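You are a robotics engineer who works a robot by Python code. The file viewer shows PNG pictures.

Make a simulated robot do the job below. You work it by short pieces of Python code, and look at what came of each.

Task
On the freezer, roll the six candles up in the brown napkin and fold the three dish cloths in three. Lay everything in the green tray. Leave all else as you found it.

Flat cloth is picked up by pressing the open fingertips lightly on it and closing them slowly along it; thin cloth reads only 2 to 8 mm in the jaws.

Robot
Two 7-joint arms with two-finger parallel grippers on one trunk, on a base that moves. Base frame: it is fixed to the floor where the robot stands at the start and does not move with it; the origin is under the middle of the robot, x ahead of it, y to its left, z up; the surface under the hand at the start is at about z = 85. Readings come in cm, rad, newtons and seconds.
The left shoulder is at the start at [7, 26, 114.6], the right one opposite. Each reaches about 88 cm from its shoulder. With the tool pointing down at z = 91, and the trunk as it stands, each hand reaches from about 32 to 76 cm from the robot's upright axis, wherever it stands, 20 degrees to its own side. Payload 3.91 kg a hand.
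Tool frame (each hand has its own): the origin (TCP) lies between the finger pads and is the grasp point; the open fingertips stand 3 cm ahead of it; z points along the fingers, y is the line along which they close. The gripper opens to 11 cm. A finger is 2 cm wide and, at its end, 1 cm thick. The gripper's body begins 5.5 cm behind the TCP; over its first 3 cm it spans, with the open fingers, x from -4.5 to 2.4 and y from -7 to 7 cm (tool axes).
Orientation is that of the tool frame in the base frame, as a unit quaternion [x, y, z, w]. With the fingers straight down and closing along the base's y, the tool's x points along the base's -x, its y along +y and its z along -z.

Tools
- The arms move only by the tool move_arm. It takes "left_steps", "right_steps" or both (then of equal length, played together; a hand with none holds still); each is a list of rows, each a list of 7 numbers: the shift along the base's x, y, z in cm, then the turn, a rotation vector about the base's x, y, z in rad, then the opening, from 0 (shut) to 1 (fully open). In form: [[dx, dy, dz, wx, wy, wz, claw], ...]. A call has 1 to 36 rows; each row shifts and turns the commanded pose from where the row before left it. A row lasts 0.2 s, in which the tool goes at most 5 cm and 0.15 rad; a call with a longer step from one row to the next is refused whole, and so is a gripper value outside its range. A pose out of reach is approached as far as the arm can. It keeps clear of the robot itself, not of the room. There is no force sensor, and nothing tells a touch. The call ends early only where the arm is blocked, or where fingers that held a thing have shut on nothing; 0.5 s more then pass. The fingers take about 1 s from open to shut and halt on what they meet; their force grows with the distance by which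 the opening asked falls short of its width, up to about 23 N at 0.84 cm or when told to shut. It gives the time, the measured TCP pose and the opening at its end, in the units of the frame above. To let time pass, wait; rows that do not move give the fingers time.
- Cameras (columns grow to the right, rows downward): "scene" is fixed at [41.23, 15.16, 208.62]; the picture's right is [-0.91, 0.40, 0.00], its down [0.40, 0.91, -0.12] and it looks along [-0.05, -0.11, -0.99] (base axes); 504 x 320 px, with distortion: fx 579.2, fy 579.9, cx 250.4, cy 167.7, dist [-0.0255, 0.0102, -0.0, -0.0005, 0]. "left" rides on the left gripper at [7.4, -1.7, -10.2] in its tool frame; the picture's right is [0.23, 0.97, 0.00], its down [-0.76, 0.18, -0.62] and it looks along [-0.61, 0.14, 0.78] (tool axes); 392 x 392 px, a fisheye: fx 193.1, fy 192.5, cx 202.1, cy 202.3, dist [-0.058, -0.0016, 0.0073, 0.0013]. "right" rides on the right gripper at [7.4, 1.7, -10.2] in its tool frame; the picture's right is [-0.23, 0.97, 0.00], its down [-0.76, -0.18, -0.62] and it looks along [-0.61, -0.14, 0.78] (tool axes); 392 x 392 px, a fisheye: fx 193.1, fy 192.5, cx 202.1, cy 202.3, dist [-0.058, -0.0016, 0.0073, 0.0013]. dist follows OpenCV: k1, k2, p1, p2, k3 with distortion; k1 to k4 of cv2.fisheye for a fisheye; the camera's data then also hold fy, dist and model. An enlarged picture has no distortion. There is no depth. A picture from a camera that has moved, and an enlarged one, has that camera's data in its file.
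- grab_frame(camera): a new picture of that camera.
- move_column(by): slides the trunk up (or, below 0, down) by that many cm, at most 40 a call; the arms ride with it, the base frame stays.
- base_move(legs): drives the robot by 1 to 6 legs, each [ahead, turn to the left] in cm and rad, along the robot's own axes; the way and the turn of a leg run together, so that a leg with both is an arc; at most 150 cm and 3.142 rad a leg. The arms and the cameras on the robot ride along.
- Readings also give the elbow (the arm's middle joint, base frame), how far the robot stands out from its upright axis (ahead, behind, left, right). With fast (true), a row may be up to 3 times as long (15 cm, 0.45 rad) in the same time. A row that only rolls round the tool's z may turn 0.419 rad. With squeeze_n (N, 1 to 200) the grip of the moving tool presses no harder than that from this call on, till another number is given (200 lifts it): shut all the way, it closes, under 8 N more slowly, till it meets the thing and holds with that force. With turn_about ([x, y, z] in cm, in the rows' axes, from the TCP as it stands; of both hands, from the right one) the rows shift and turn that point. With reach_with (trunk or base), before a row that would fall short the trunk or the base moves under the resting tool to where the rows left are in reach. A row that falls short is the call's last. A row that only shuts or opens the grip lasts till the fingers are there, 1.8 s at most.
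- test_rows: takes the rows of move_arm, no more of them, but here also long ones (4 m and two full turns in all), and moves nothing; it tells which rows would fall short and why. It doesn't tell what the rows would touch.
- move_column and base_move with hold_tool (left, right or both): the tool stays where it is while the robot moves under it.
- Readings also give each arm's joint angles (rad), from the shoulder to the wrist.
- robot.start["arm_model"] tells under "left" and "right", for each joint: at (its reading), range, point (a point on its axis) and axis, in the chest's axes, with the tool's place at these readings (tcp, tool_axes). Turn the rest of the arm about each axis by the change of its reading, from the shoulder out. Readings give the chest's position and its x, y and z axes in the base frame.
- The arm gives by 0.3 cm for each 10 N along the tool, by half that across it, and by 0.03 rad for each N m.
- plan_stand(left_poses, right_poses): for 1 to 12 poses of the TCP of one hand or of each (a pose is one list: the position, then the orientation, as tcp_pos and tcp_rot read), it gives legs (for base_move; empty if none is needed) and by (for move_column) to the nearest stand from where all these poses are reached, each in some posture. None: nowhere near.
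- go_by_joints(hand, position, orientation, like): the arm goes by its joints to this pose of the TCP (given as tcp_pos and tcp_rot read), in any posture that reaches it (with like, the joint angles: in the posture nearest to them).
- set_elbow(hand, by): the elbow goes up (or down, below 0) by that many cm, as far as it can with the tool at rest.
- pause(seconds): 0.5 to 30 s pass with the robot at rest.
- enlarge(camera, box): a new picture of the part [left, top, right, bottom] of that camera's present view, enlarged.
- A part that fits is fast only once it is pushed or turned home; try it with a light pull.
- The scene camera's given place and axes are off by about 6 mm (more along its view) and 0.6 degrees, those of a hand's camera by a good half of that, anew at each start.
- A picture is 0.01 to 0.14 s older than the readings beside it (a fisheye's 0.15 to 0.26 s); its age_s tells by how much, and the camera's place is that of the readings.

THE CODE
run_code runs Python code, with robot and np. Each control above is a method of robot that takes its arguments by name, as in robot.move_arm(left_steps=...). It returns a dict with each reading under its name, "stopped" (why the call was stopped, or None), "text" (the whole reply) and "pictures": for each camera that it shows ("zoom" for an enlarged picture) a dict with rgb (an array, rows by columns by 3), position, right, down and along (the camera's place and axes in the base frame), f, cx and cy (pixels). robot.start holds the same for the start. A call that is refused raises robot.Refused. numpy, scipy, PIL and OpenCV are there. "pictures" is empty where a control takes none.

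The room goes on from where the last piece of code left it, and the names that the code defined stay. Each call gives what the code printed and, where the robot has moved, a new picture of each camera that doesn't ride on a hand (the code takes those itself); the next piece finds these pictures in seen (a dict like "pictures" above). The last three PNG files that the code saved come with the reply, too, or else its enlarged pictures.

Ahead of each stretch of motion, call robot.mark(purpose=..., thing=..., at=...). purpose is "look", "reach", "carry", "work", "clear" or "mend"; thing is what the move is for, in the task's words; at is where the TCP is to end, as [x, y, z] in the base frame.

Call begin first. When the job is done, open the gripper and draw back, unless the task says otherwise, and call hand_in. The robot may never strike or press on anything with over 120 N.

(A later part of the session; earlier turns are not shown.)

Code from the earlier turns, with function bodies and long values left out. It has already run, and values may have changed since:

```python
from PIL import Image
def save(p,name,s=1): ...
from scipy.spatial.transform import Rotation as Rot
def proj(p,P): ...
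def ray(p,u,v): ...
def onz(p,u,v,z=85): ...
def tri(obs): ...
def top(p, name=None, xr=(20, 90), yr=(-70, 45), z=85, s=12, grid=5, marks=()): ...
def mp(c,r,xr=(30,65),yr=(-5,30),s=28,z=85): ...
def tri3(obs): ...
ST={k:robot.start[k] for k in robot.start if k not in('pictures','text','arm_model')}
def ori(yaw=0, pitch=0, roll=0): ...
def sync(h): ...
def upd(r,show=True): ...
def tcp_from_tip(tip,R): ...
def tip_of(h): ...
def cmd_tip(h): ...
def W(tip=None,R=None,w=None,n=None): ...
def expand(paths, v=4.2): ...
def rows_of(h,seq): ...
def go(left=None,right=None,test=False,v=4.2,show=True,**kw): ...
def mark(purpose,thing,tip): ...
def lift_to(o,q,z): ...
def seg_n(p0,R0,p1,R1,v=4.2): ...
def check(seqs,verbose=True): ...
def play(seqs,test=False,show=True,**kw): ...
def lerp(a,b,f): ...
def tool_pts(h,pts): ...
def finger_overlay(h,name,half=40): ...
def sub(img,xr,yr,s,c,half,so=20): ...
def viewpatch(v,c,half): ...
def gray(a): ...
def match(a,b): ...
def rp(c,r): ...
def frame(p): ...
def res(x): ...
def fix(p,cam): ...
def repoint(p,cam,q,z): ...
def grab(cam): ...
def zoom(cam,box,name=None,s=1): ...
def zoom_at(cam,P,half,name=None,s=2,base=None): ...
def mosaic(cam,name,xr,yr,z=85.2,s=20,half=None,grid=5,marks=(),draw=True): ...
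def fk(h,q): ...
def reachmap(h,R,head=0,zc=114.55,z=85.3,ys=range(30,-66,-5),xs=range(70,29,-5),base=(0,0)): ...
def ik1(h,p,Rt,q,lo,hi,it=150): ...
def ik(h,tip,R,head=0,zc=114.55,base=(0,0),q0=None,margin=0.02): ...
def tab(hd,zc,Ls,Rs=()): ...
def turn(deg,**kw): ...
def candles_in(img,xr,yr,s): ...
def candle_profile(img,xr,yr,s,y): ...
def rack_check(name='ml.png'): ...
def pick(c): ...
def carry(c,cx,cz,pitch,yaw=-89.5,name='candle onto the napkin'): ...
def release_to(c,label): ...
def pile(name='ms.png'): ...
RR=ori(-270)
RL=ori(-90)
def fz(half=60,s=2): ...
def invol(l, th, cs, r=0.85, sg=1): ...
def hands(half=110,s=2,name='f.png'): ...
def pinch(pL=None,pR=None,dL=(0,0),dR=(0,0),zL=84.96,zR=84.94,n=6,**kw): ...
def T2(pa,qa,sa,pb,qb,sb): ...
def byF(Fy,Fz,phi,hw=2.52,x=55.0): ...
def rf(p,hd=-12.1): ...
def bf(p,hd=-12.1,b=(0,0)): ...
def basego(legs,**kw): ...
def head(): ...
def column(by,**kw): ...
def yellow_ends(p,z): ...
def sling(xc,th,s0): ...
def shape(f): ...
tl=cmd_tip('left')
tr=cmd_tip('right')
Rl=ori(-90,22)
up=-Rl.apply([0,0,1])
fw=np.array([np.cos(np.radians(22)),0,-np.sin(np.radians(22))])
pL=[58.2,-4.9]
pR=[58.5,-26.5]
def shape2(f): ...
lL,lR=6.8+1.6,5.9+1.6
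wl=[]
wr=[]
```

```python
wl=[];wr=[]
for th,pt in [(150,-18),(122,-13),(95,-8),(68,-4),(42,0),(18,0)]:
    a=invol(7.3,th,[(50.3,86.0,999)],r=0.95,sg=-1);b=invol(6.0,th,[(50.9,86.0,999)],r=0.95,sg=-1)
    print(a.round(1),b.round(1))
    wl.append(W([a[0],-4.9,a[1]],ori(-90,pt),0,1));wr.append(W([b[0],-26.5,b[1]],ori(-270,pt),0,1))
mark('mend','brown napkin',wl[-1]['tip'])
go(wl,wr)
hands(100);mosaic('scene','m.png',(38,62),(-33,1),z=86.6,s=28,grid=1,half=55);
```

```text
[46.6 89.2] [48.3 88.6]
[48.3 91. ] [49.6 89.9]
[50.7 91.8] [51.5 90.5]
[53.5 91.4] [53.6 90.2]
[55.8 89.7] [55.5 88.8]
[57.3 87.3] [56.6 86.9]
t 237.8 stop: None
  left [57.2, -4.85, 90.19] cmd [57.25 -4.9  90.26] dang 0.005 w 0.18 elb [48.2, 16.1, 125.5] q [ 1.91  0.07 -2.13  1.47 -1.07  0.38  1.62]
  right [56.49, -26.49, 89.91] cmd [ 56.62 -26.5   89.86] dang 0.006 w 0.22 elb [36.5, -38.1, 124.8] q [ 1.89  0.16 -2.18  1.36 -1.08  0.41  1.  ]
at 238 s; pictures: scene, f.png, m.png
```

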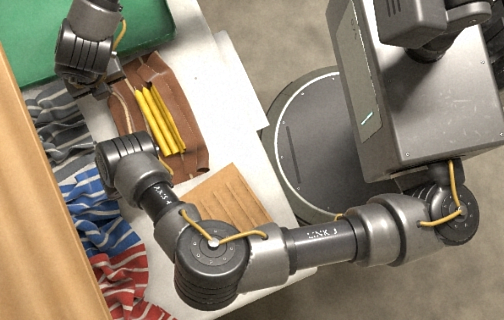

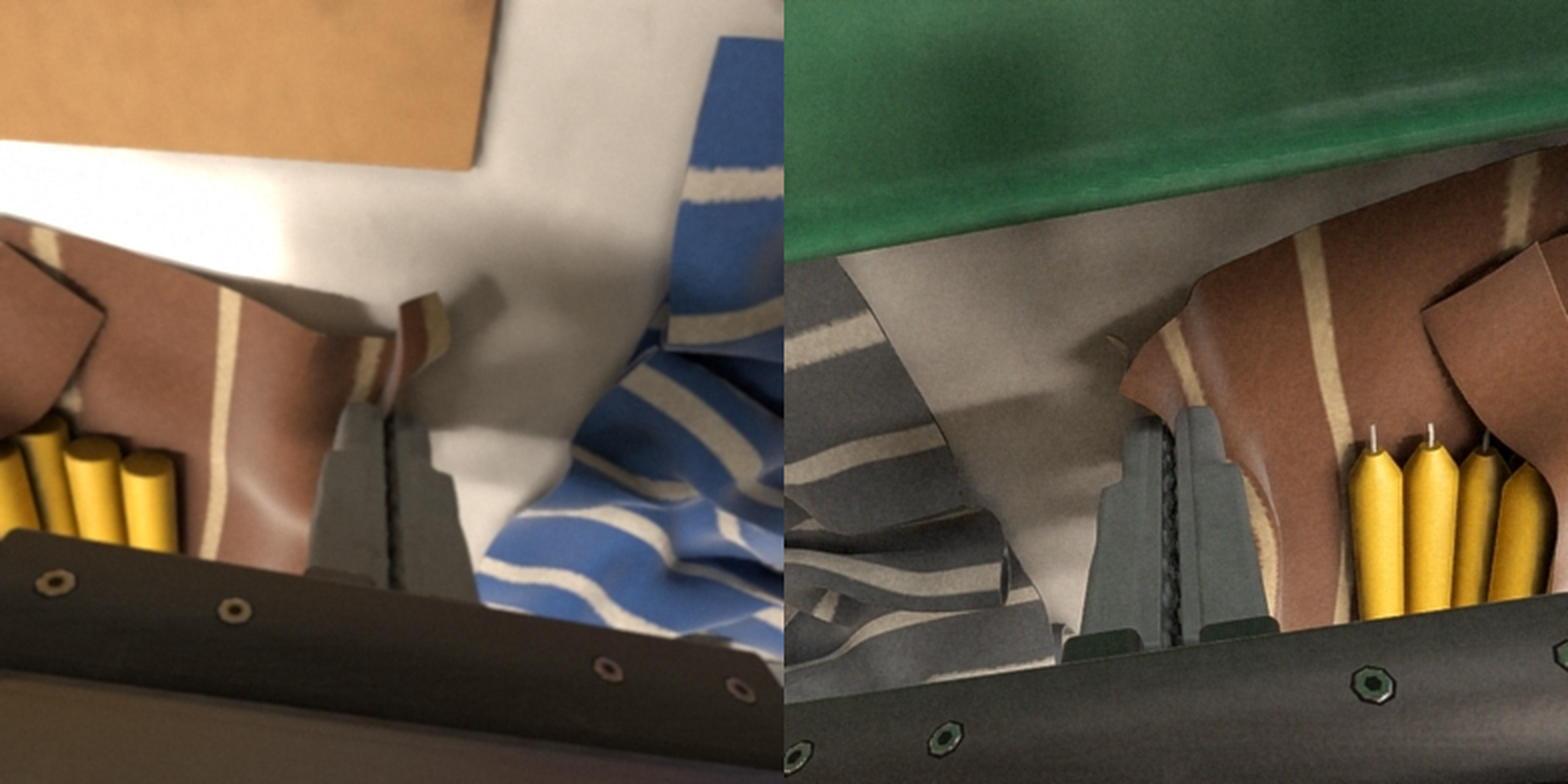

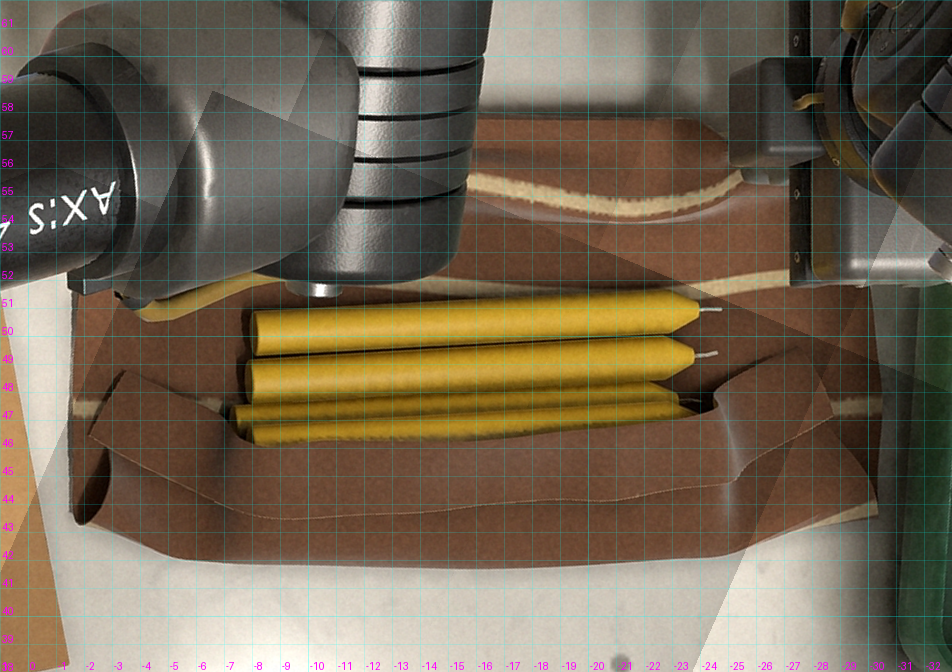

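```python
def fsl(xc,th,s0): return invol(s0-xc,th,[(xc,86.0,999)],r=0.87,sg=-1)
wl=[];wr=[]
for xc,th in [(50.3,35),(50.2,52),(49.9,66),(49.5,75),(49.1,80),(48.7,83),(48.3,85)]:
    a=fsl(xc,th,56.9);b=fsl(xc,th,57.3);print(a.round(1),b.round(1))
    wl.append(W([a[0],-4.9,a[1]],RL,0,1));wr.append(W([b[0],-26.5,b[1]],RR,0,1))
mark('mend','candles in the brown napkin',wl[-1]['tip'])
go(wl,wr)
a=zoom_at('left',[46,-7.5,86.5],45);b=zoom_at('right',[46,-24,86.5],45);save(np.hstack([a['rgb'],b['rgb']]),'f.png',2)
mosaic('scene','m.png',(36,60),(-33,1),z=86.6,s=28,grid=1,half=55);
```

```text
[55.8 88.8] [56.1 89. ]
[54.5 90.1] [54.8 90.4]
[53.1 91.1] [53.3 91.5]
[52.  91.8] [52.1 92.2]
[51.1 92.3] [51.2 92.7]
[50.4 92.8] [50.5 93.2]
[49.8 93.2] [49.8 93.6]
t 239.8 stop: None
  left [49.64, -4.88, 96.2] cmd [49.8  -4.9  96.21] dang 0.003 w 0.18 elb [46.7, 17.9, 130.4] q [ 2.04  0.12 -1.98  1.78 -1.13  0.38  1.86]
  right [49.68, -26.46, 96.7] cmd [ 49.84 -26.5   96.6 ] dang 0.002 w 0.22 elb [32.7, -42.5, 130.0] q [ 2.04  0.3  -2.06  1.71 -1.17  0.39  1.17]
at 240 s; pictures: scene, f.png, m.png
```

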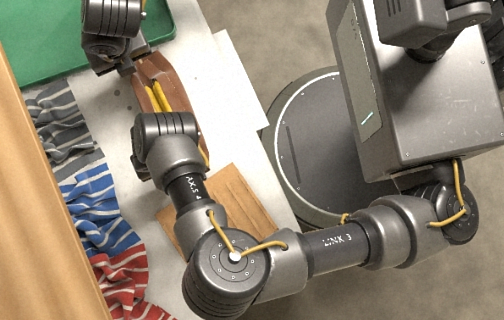

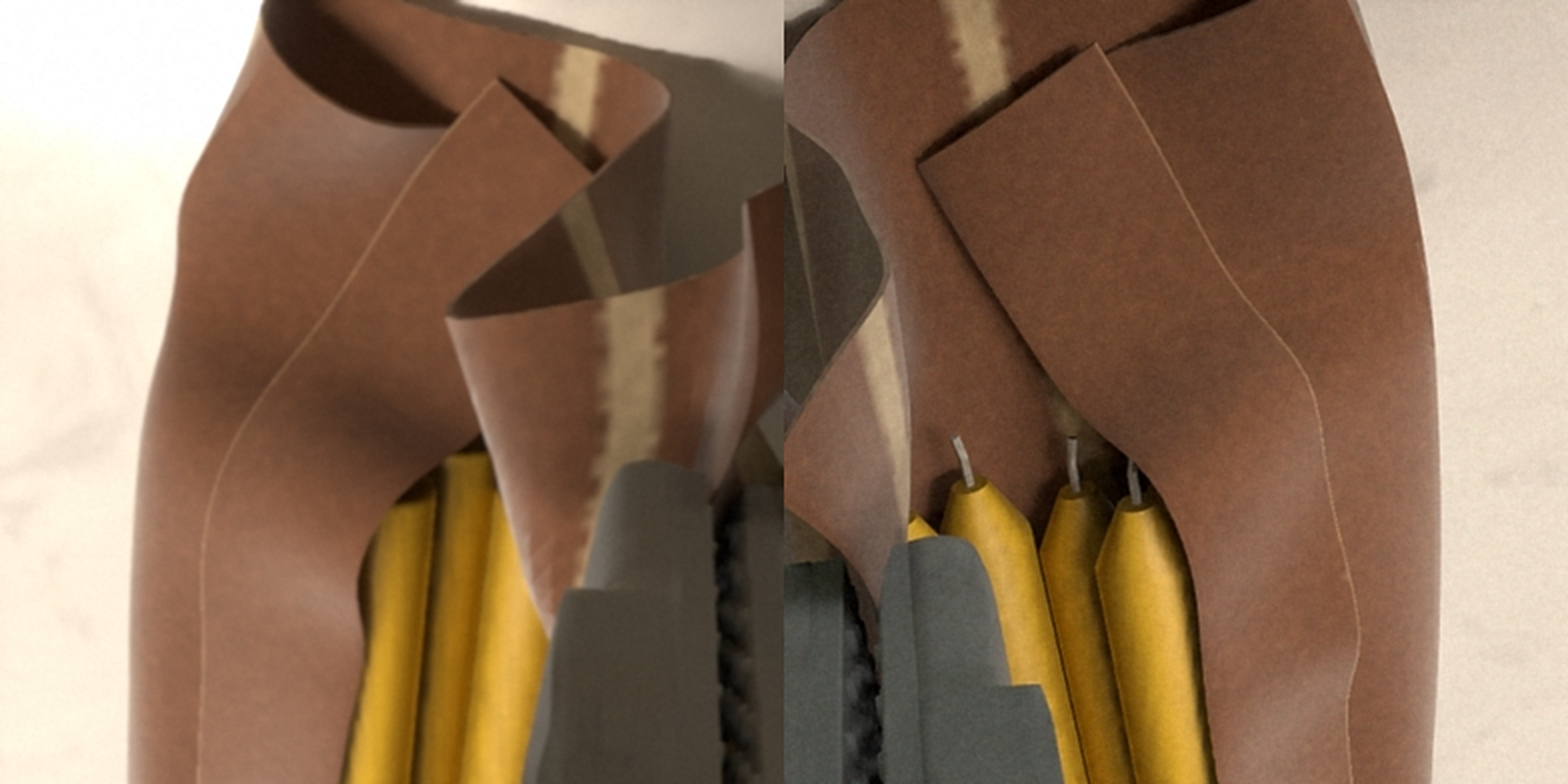

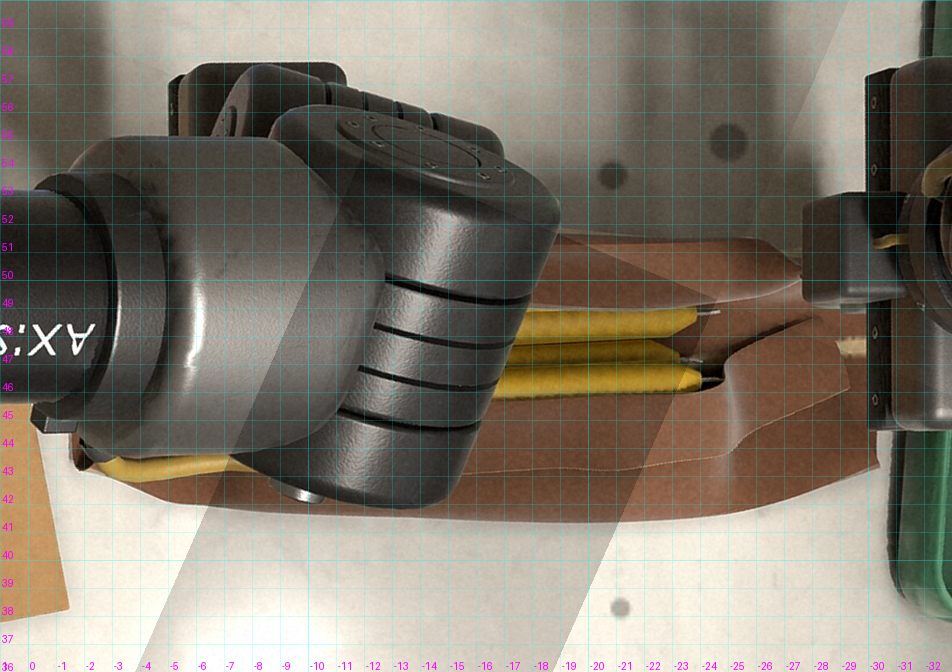

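```python
wl=[];wr=[]
for xc,th in [(48.0,88),(47.7,91),(47.4,94)]:
    a=fsl(xc,th,56.9);b=fsl(xc,th,57.3);print(a.round(1),b.round(1))
    wl.append(W([a[0],-4.9,a[1]],RL,0,1));wr.append(W([b[0],-26.5,b[1]],RR,0,1))
mark('mend','candles in the brown napkin',wl[-1]['tip'])
go(wl,wr)
a=zoom_at('left',[46,-7.5,86.5],45);b=zoom_at('right',[46,-24,86.5],45);save(np.hstack([a['rgb'],b['rgb']]),'f.png',2)
mosaic('scene','m.png',(38,54),(-33,-14),z=86.6,s=45,grid=1,half=42);
```

```text
[49.1 93.5] [49.1 93.9]
[48.4 93.8] [48.4 94.2]
[47.7 94.1] [47.7 94.5]
t 240.8 stop: None
  left [47.58, -4.88, 97.08] cmd [47.7  -4.9  97.11] dang 0.003 w 0.18 elb [46.3, 18.2, 131.1] q [ 2.05  0.12 -1.94  1.85 -1.14  0.38  1.93]
  right [47.56, -26.48, 97.59] cmd [ 47.68 -26.5   97.51] dang 0.004 w 0.22 elb [31.5, -43.5, 131.1] q [ 2.08  0.33 -2.05  1.81 -1.16  0.39  1.23]
at 241 s; pictures: scene, f.png, m.png
```

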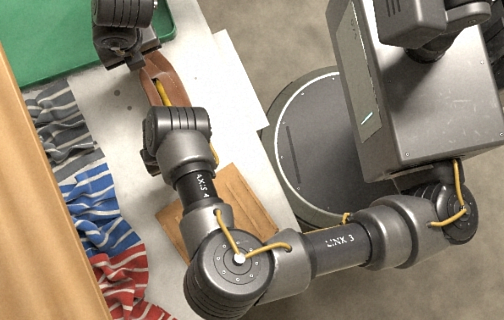

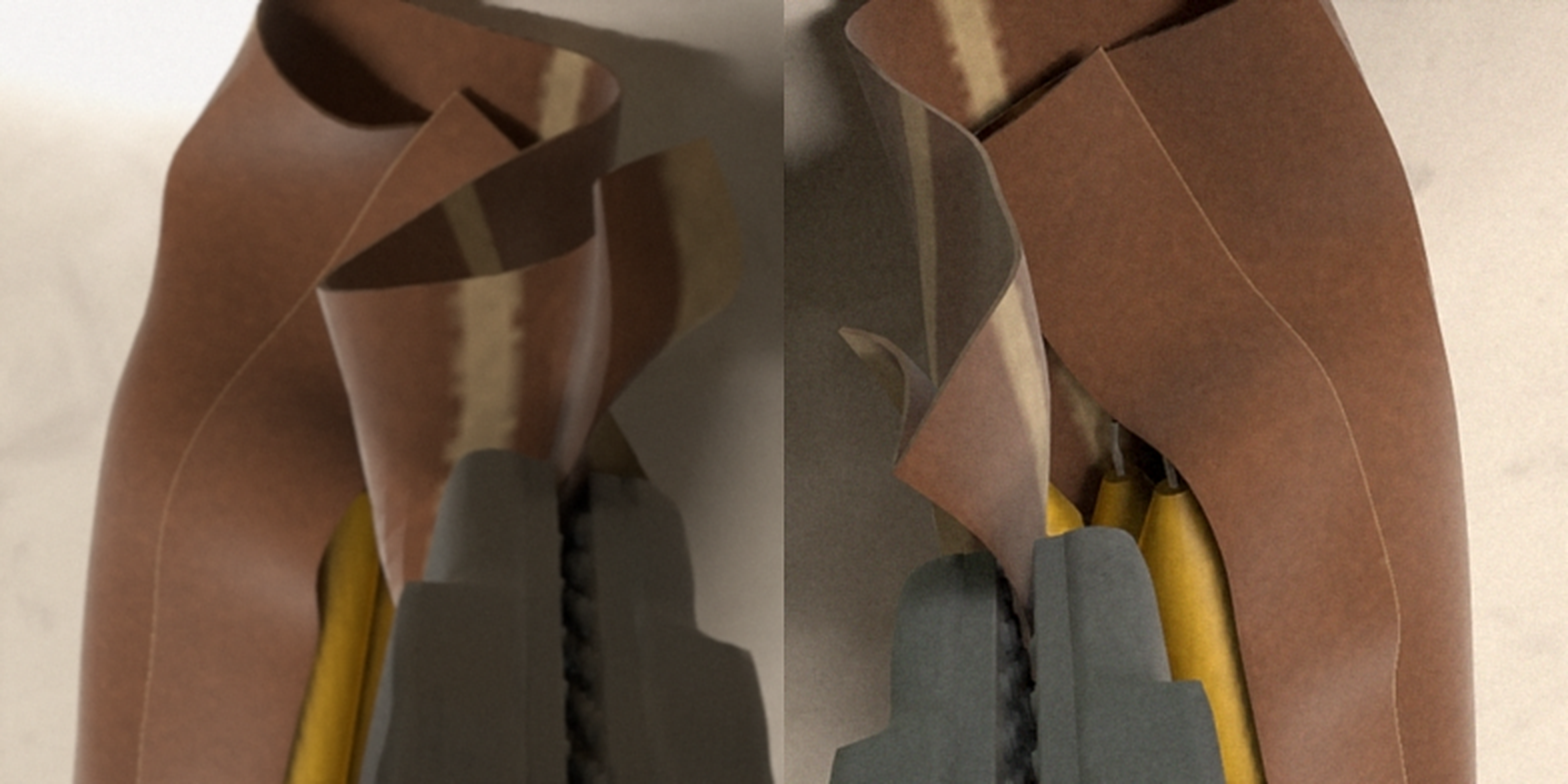

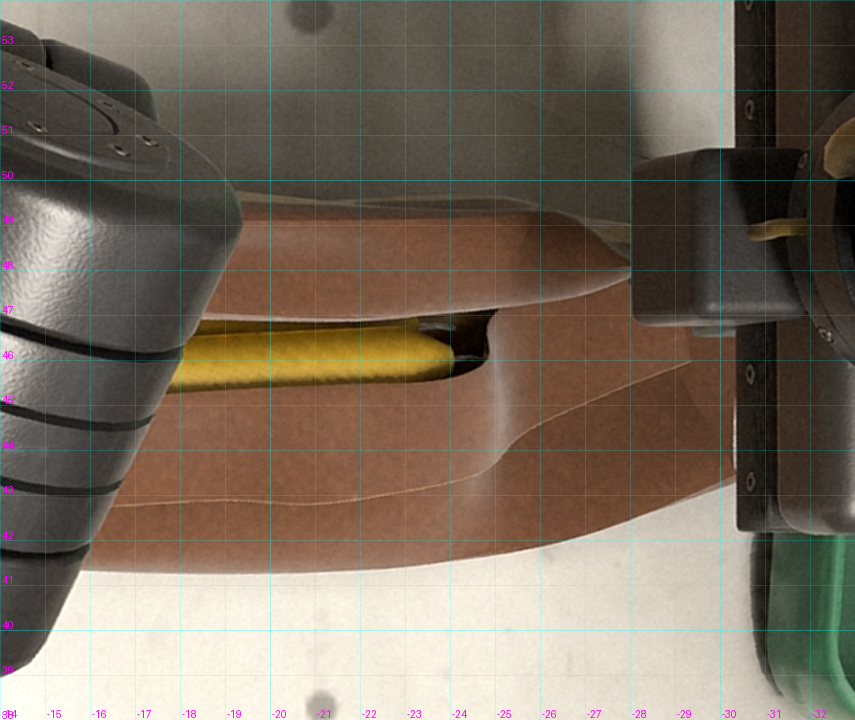

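```python
wl=[W([46.7,-4.9,93.95],RL,0,1)];wr=[W([46.7,-26.5,94.35],RR,0,1)]
for th in [90,74,58,42,26,11]:
    a=fsl(48.3,th,57.0);b=fsl(48.3,th,57.3);print(a.round(1),b.round(1))
    wl.append(W([a[0],-4.9,a[1]],RL,0,1));wr.append(W([b[0],-26.5,b[1]],RR,0,1))
mark('mend','brown napkin',wl[-1]['tip'])
go(wl,wr)
hands(100)
mosaic('scene','m.png',(38,62),(-33,1),z=86.6,s=28,grid=1,half=55);
```

```text
[49.2 93.3] [49.2 93.6]
[51.2 93. ] [51.3 93.3]
[53.2 92.2] [53.3 92.4]
[54.9 90.7] [55.1 90.9]
[56.1 88.9] [56.4 89. ]
[56.8 86.8] [57.1 86.8]
t 242.9 stop: None
  left [56.7, -4.92, 89.76] cmd [56.84 -4.9  89.77] dang 0.003 w 0.18 elb [48.3, 16.0, 125.2] q [ 1.9   0.07 -2.12  1.48 -1.08  0.37  1.63]
  right [56.95, -26.44, 89.89] cmd [ 57.14 -26.5   89.83] dang 0.003 w 0.22 elb [36.7, -37.7, 124.3] q [ 1.87  0.14 -2.17  1.32 -1.1   0.42  0.97]
at 243 s; pictures: scene, f.png, m.png
```

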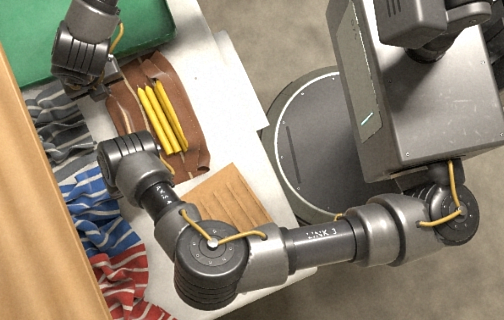

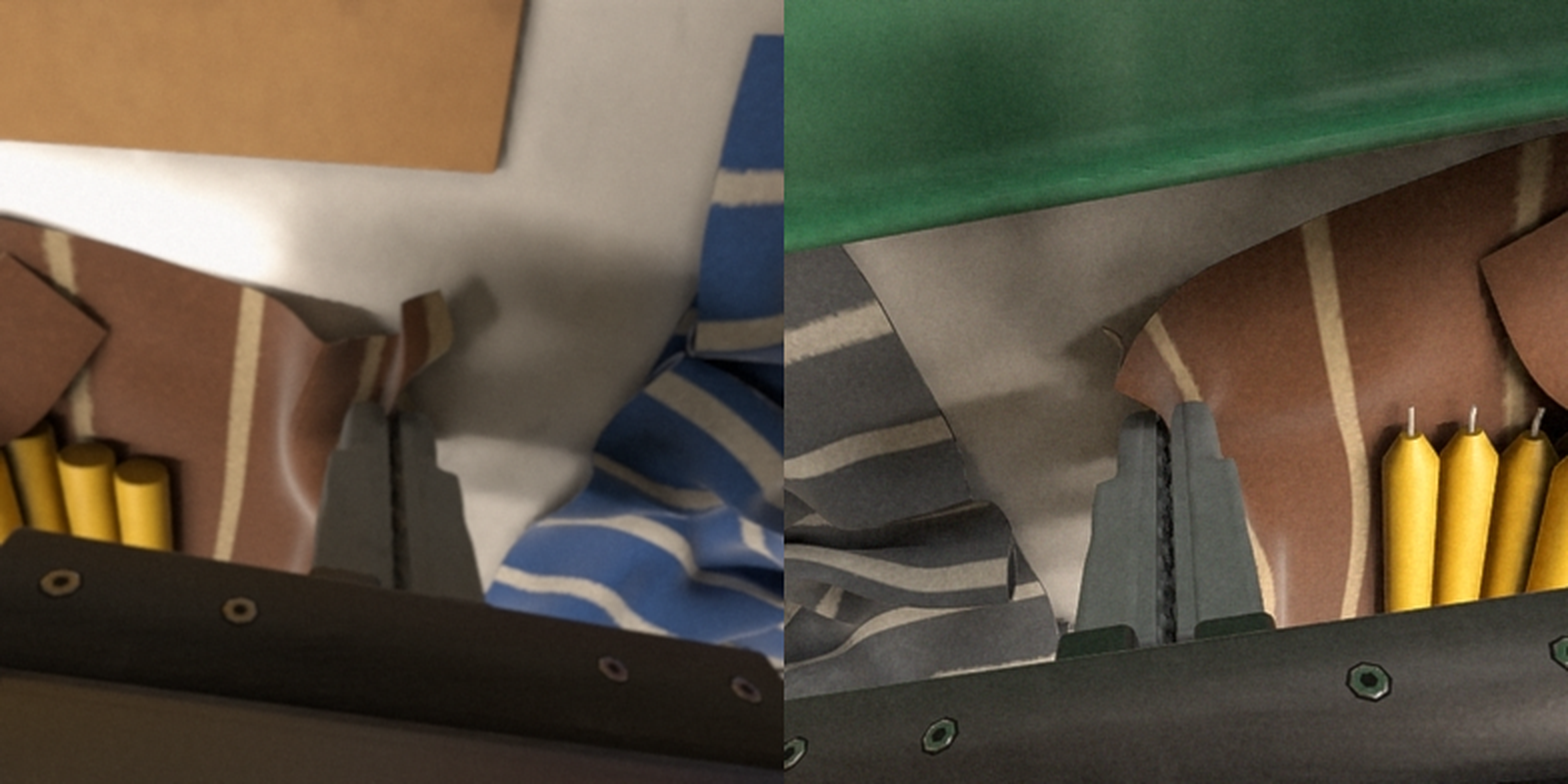

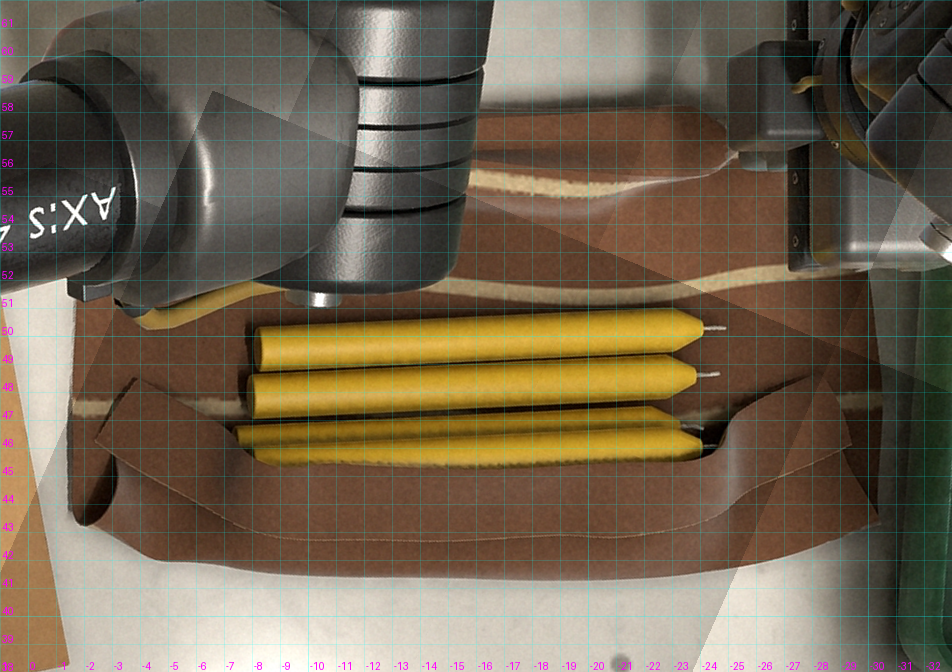

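```python
mark('mend','brown napkin',[59,-4.9,85])
go([W([57.0,-4.9,85.7],None,None,1),W([57.0,-4.9,85.05],None,None,1),W([58.9,-4.9,85.05],None,3.8,5),W([58.9,-4.9,86.5],None,None,1)],
   [W([57.2,-26.5,85.7],None,None,1),W([57.2,-26.5,85.0],None,None,1),W([59.2,-26.5,85.0],None,4.0,5),W([59.2,-26.5,86.5],None,None,1)],show=False)
mark('mend','inner flap of the brown napkin',[45,-4,85.3])
go([W([54,-4.2,89.5],None,2.5),W([46,-3.9,88.5],None,0.6)],[W([54,-27.2,89.5],None,2.5),W([46,-27.7,88.5],None,0.6)])
mosaic('left','a.png',(40,54),(-10,0),z=85.4,s=45,grid=1);mosaic('right','b.png',(40,54),(-32,-22),z=85.4,s=45,grid=1)
Image.fromarray(np.hstack([np.array(Image.open('a.png')),np.array(Image.open('b.png'))])).save('ab.png');hands(70);mosaic('scene','m.png',(38,64),(-33,1),z=85.6,s=28,grid=1,half=55);
```

```text
t 246.7 stop: None
  left [45.91, -3.89, 91.46] cmd [46.  -3.9 91.5] dang 0.002 w 0.61 elb [47.8, 17.9, 127.7] q [ 1.96  0.12 -1.99  1.93 -1.09  0.23  2.  ]
  right [45.89, -27.7, 91.55] cmd [ 46.  -27.7  91.5] dang 0.006 w 0.68 elb [32.4, -45.3, 127.1] q [ 1.97  0.37 -2.08  1.88 -1.12  0.24  1.26]
at 247 s; pictures: scene, ab.png, f.png, m.png
```

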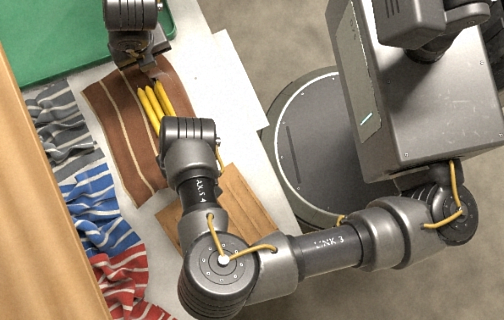

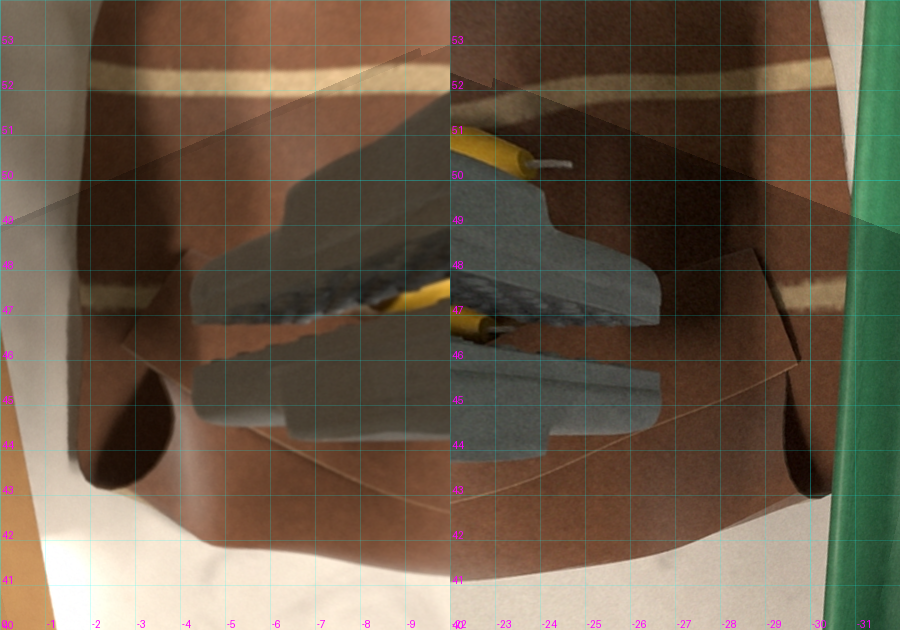

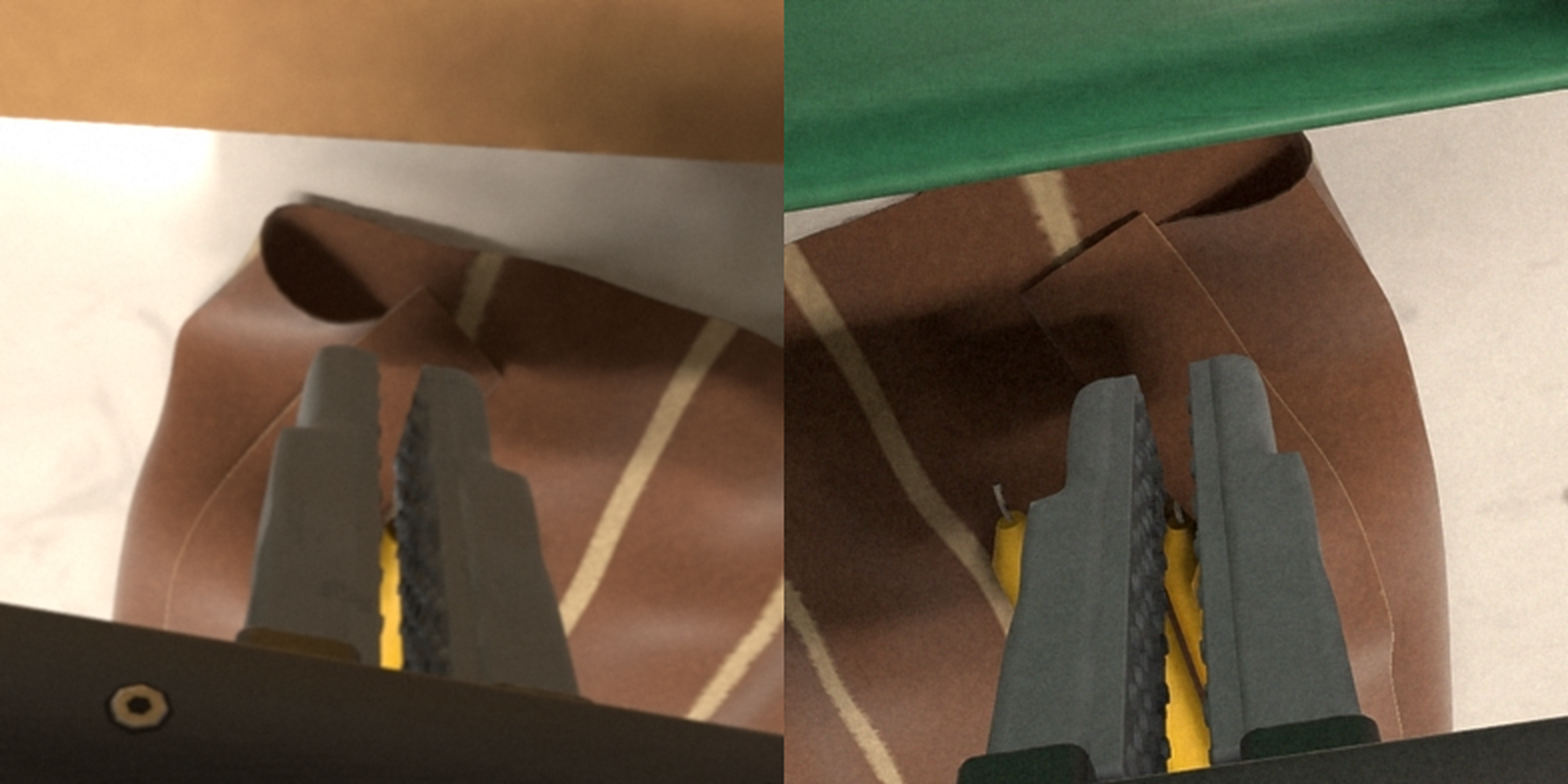

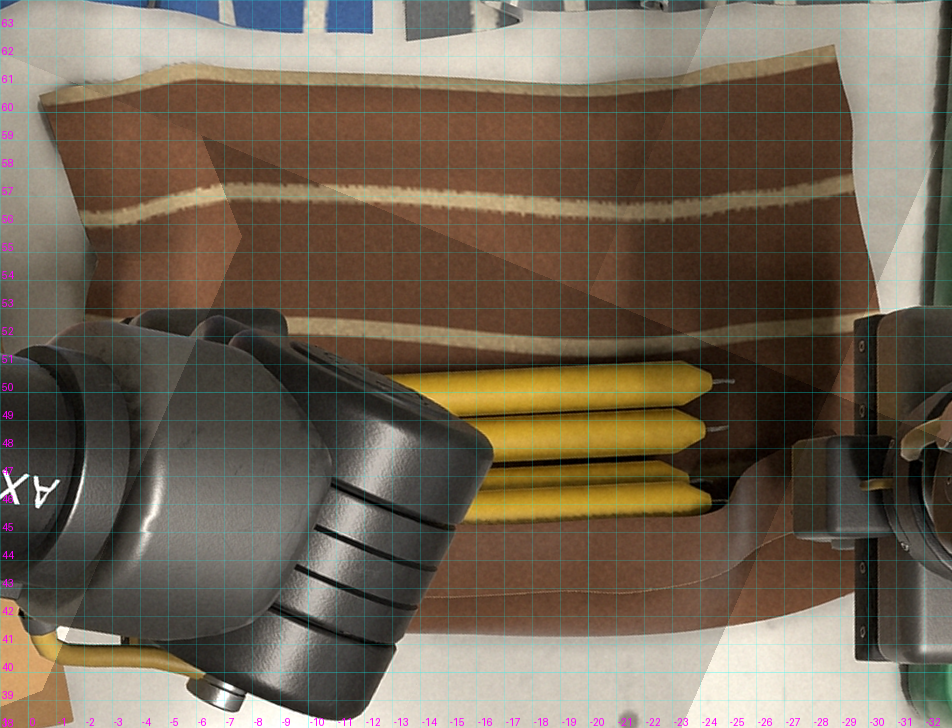

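```python
dl=np.array([np.cos(np.radians(15)),-np.sin(np.radians(15)),0]);dr=dl*[1,-1,1]
cl=np.array([45.2,-4.3,85.2]);cr=np.array([45.2,-27.9,85.16])
mark('mend','inner flap of the brown napkin',cl+1.3*dl)
go([W(cl+[0,0,1],ori(-105,-3),0.6,2),W(cl,None,None,2),W(cl+1.2*dl,ori(-105,-1.5),3.0,5)],[W(cr+[0,0,1],ori(-255,-3),0.6,2),W(cr,None,None,2),W(cr+1.2*dr,ori(-255,-1.5),3.0,5)])
print(tip_of('left'),tip_of('right'))
hands(80);mosaic('scene','m.png',(38,56),(-33,1),z=86.6,s=28,grid=1,half=55);
```

```text
t 248.9 stop: None
  left [46.06, -4.61, 88.27] cmd [46.28 -4.61 88.2 ] dang 0.004 w 2.99 elb [48.2, 16.3, 125.7] q [ 1.91  0.08 -2.04  1.9  -1.06  0.16  1.74]
  right [46.15, -27.54, 88.26] cmd [ 46.28 -27.59  88.16] dang 0.005 w 2.95 elb [33.2, -45.0, 125.4] q [ 1.92  0.36 -2.13  1.88 -1.05  0.16  1.  ]
[46.13797168 -4.60327965 85.27102096] [ 46.24363843 -27.5362679   85.26146404]
at 249 s; pictures: scene, f.png, m.png
```

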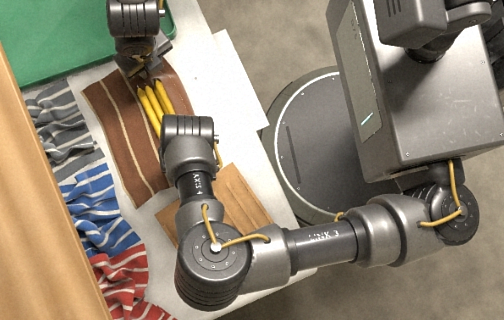

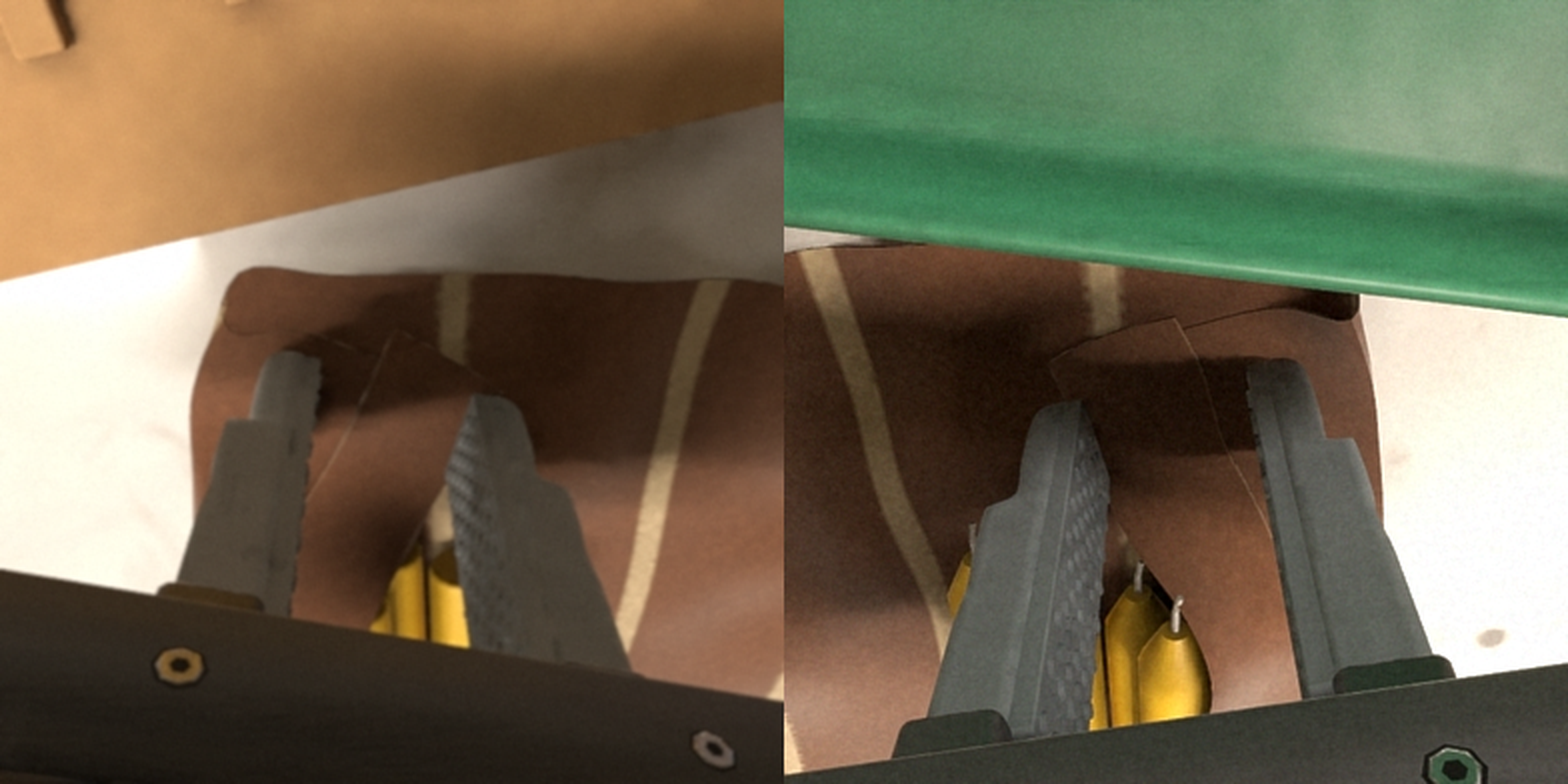

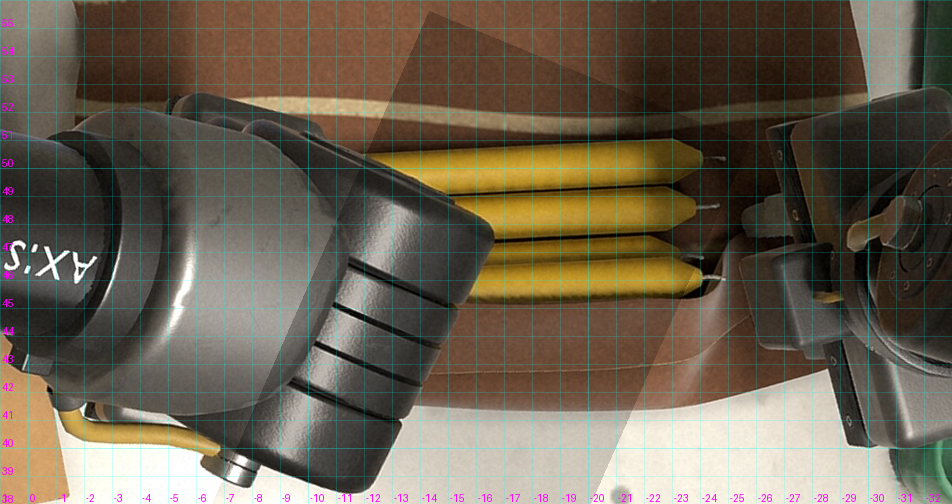

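```python
cl2=cl+0.3*dl;cr2=cr+0.25*dr
def at(p,z): return [p[0],p[1],z]
go([W(at(cl2,85.45),ori(-105,-1.5),1.2,2),W(at(cl2,85.04),None,None,1),W(None,None,None,1),W(at(cl2+1.2*dl,85.04),ori(-105,-0.7),3.6,5)],
   [W(at(cr2,85.45),ori(-255,-1.5),1.2,2),W(at(cr2,85.0),None,None,1),W(None,None,None,1),W(at(cr2+1.2*dr,85.0),ori(-255,-0.7),3.6,5)])
print(tip_of('left'),tip_of('right'))
hands(80);mosaic('scene','m.png',(38,56),(-33,1),z=86.6,s=28,grid=1,half=55);
```

```text
t 251.2 stop: None
  left [46.4, -4.66, 88.23] cmd [46.61 -4.69 88.04] dang 0.004 w 3.6 elb [48.2, 16.3, 125.7] q [ 1.91  0.08 -2.05  1.88 -1.05  0.18  1.72]
  right [46.33, -27.55, 88.19] cmd [ 46.56 -27.52  88.  ] dang 0.006 w 3.64 elb [33.5, -44.6, 125.3] q [ 1.91  0.35 -2.13  1.86 -1.06  0.18  0.99]
[46.4347836  -4.65607776 85.23020422] [ 46.37062282 -27.56606549  85.19031807]
at 251 s; pictures: scene, f.png, m.png
```

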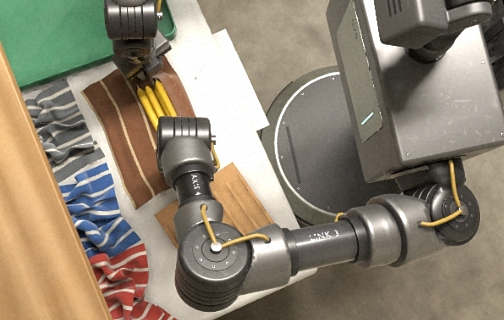

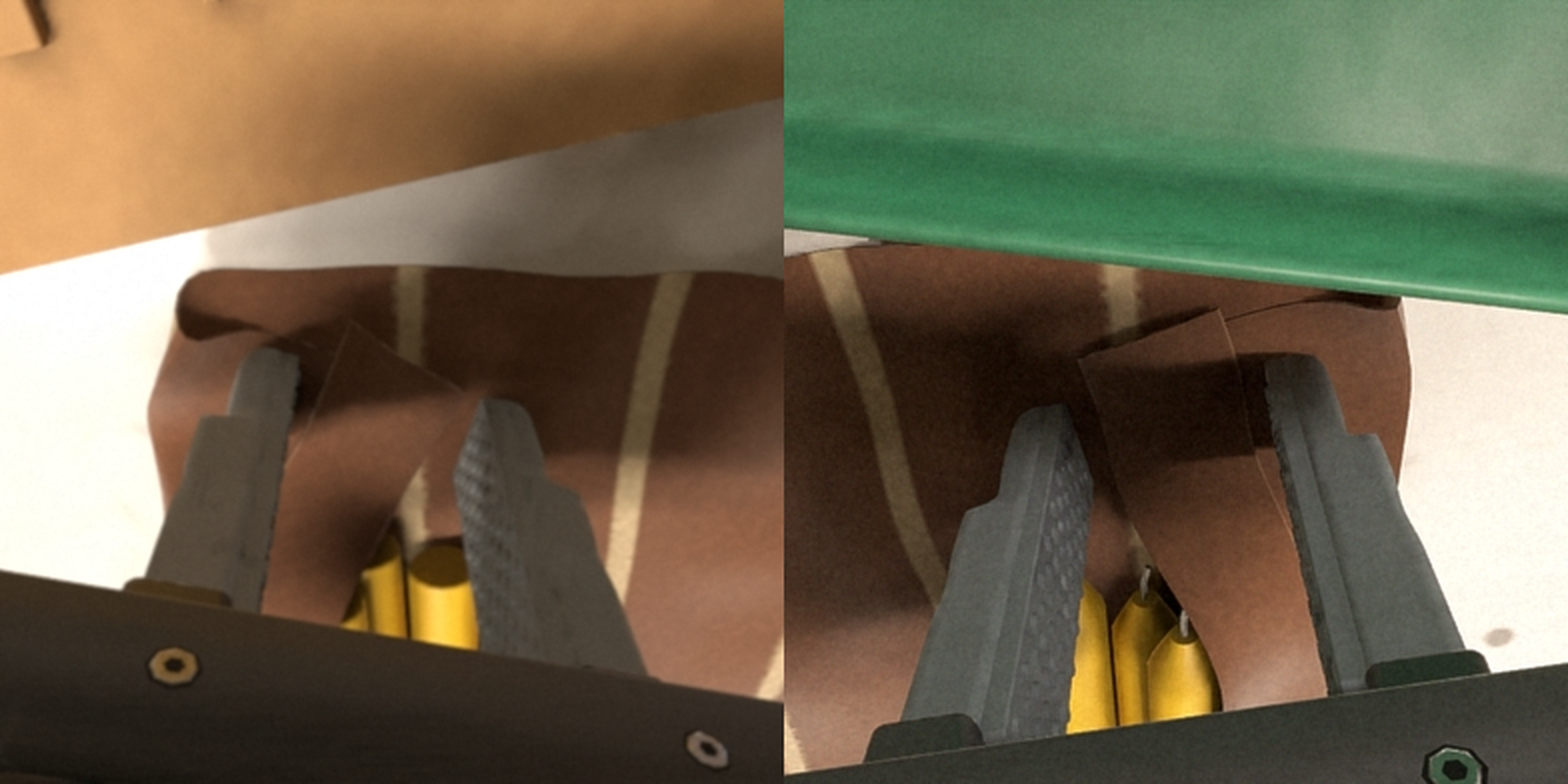

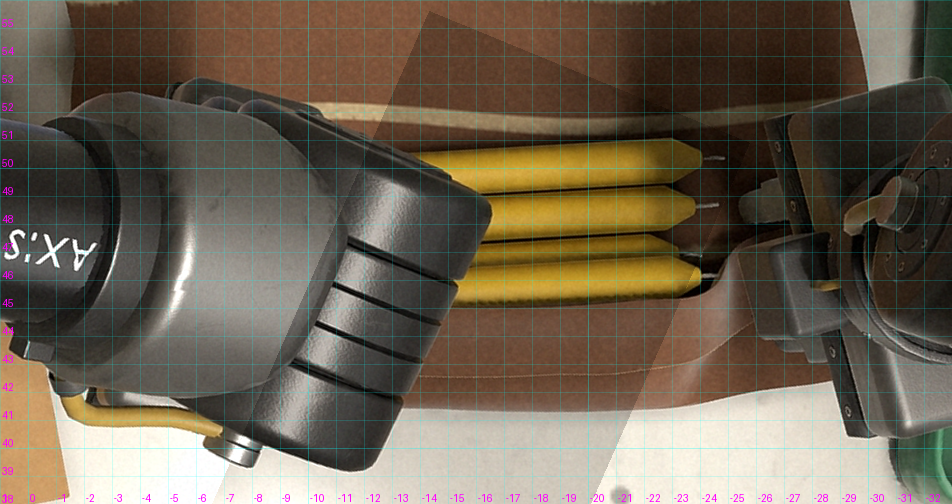

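```python
FL=cmd_tip('left')+1.8*dl;FR=cmd_tip('right')+1.8*dr
def cw(F,d,yaw,w,p,z0):
    R=Rot.from_rotvec(np.radians(p)*np.cross([0,0,1],d))*ori(yaw);s,c_=np.sin(np.radians(p)),np.cos(np.radians(p))
    t=np.array([F[0],F[1],z0+max(0,0.7*s)])-(w/2)*(c_*d-s*np.array([0,0,1.]))
    return W(t,R,w,1)
seq=[(3.25,0),(2.9,0),(2.55,3),(2.2,7),(1.85,10),(1.5,12)]
mark('mend','inner flap of the brown napkin',FL)
go([cw(FL,dl,-105,w,p,85.1) for w,p in seq],[cw(FR,dr,-255,w,p,85.06) for w,p in seq])
print(tip_of('left'),tip_of('right'))
hands(70);
```

```text
t 253.0 stop: None
  left [48.17, -5.11, 88.45] cmd [48.28 -5.13 88.34] dang 0.005 w 1.44 elb [48.41, 15.5, 124.4] q [ 1.87  0.06 -2.07  1.64 -1.08  0.48  1.52]
  right [48.09, -26.99, 88.41] cmd [ 48.23 -27.09  88.3 ] dang 0.006 w 1.48 elb [36.0, -39.5, 124.8] q [ 1.89  0.19 -2.18  1.57 -1.17  0.47  0.84]
[47.56810083 -4.96296584 85.51468088] [ 47.50319254 -27.1563584   85.47265734]
at 253 s; pictures: scene, f.png
```

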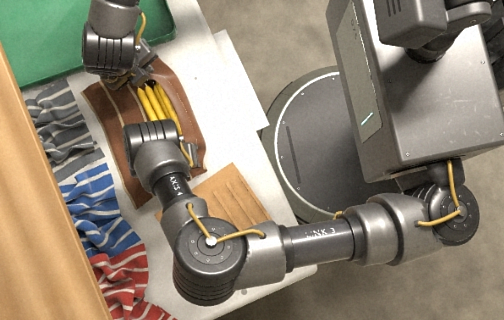

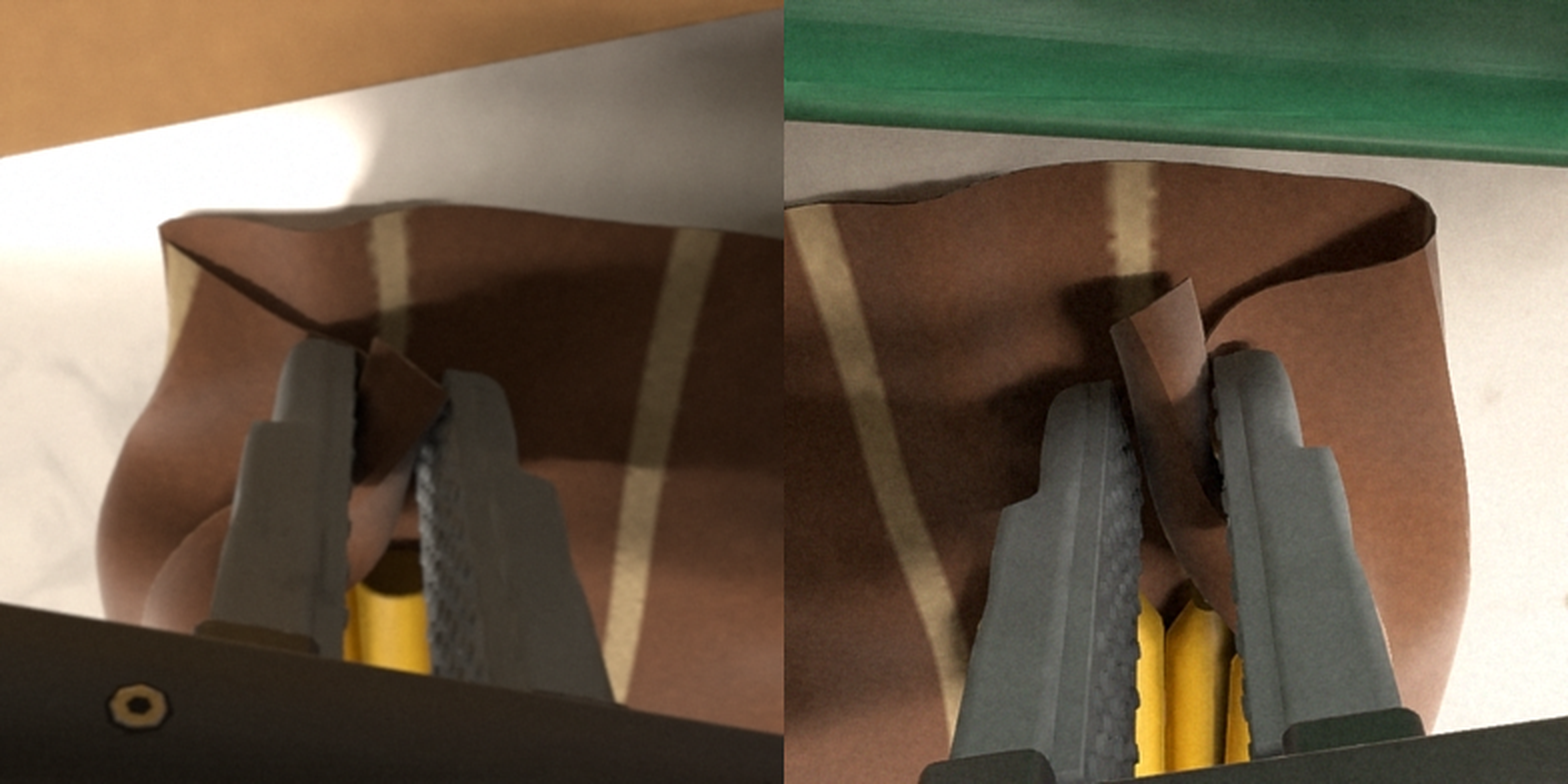

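```python
seq=[(0.9,12),(0.3,12),(0,12),(0,12)]
go([cw(FL,dl,-105,w,p,85.3) for w,p in seq],[cw(FR,dr,-255,w,p,85.26) for w,p in seq],show=False)
print(ST['left_grip_width'],ST['right_grip_width'])
assert ST['left_grip_width']>0.04 and ST['right_grip_width']>0.04
mark('work','roll the napkin over the candles',[45,-4.6,91])
go([W([47.6,-4.8,87.6],ori(-99,8),0,2),W([45.6,-4.4,90.2],ori(-92,2),0,2)],[W([47.6,-27.1,87.6],ori(-261,8),0,2),W([45.6,-27.5,90.2],ori(-268,2),0,2)])
hands(80);mosaic('scene','m.png',(36,56),(-33,1),z=86.6,s=28,grid=1,half=55);
```

```text
0.29 0.25
t 255.3 stop: None
  left [45.61, -4.3, 93.17] cmd [45.7 -4.4 93.2] dang 0.001 w 0.29 elb [47.5, 18.0, 128.5] q [ 1.98  0.12 -1.96  1.91 -1.11  0.3   1.95]
  right [45.61, -27.44, 93.26] cmd [ 45.7 -27.5  93.2] dang 0.004 w 0.25 elb [32.2, -44.8, 128.3] q [ 2.    0.36 -2.07  1.87 -1.15  0.32  1.21]
at 256 s; pictures: scene, f.png, m.png
```

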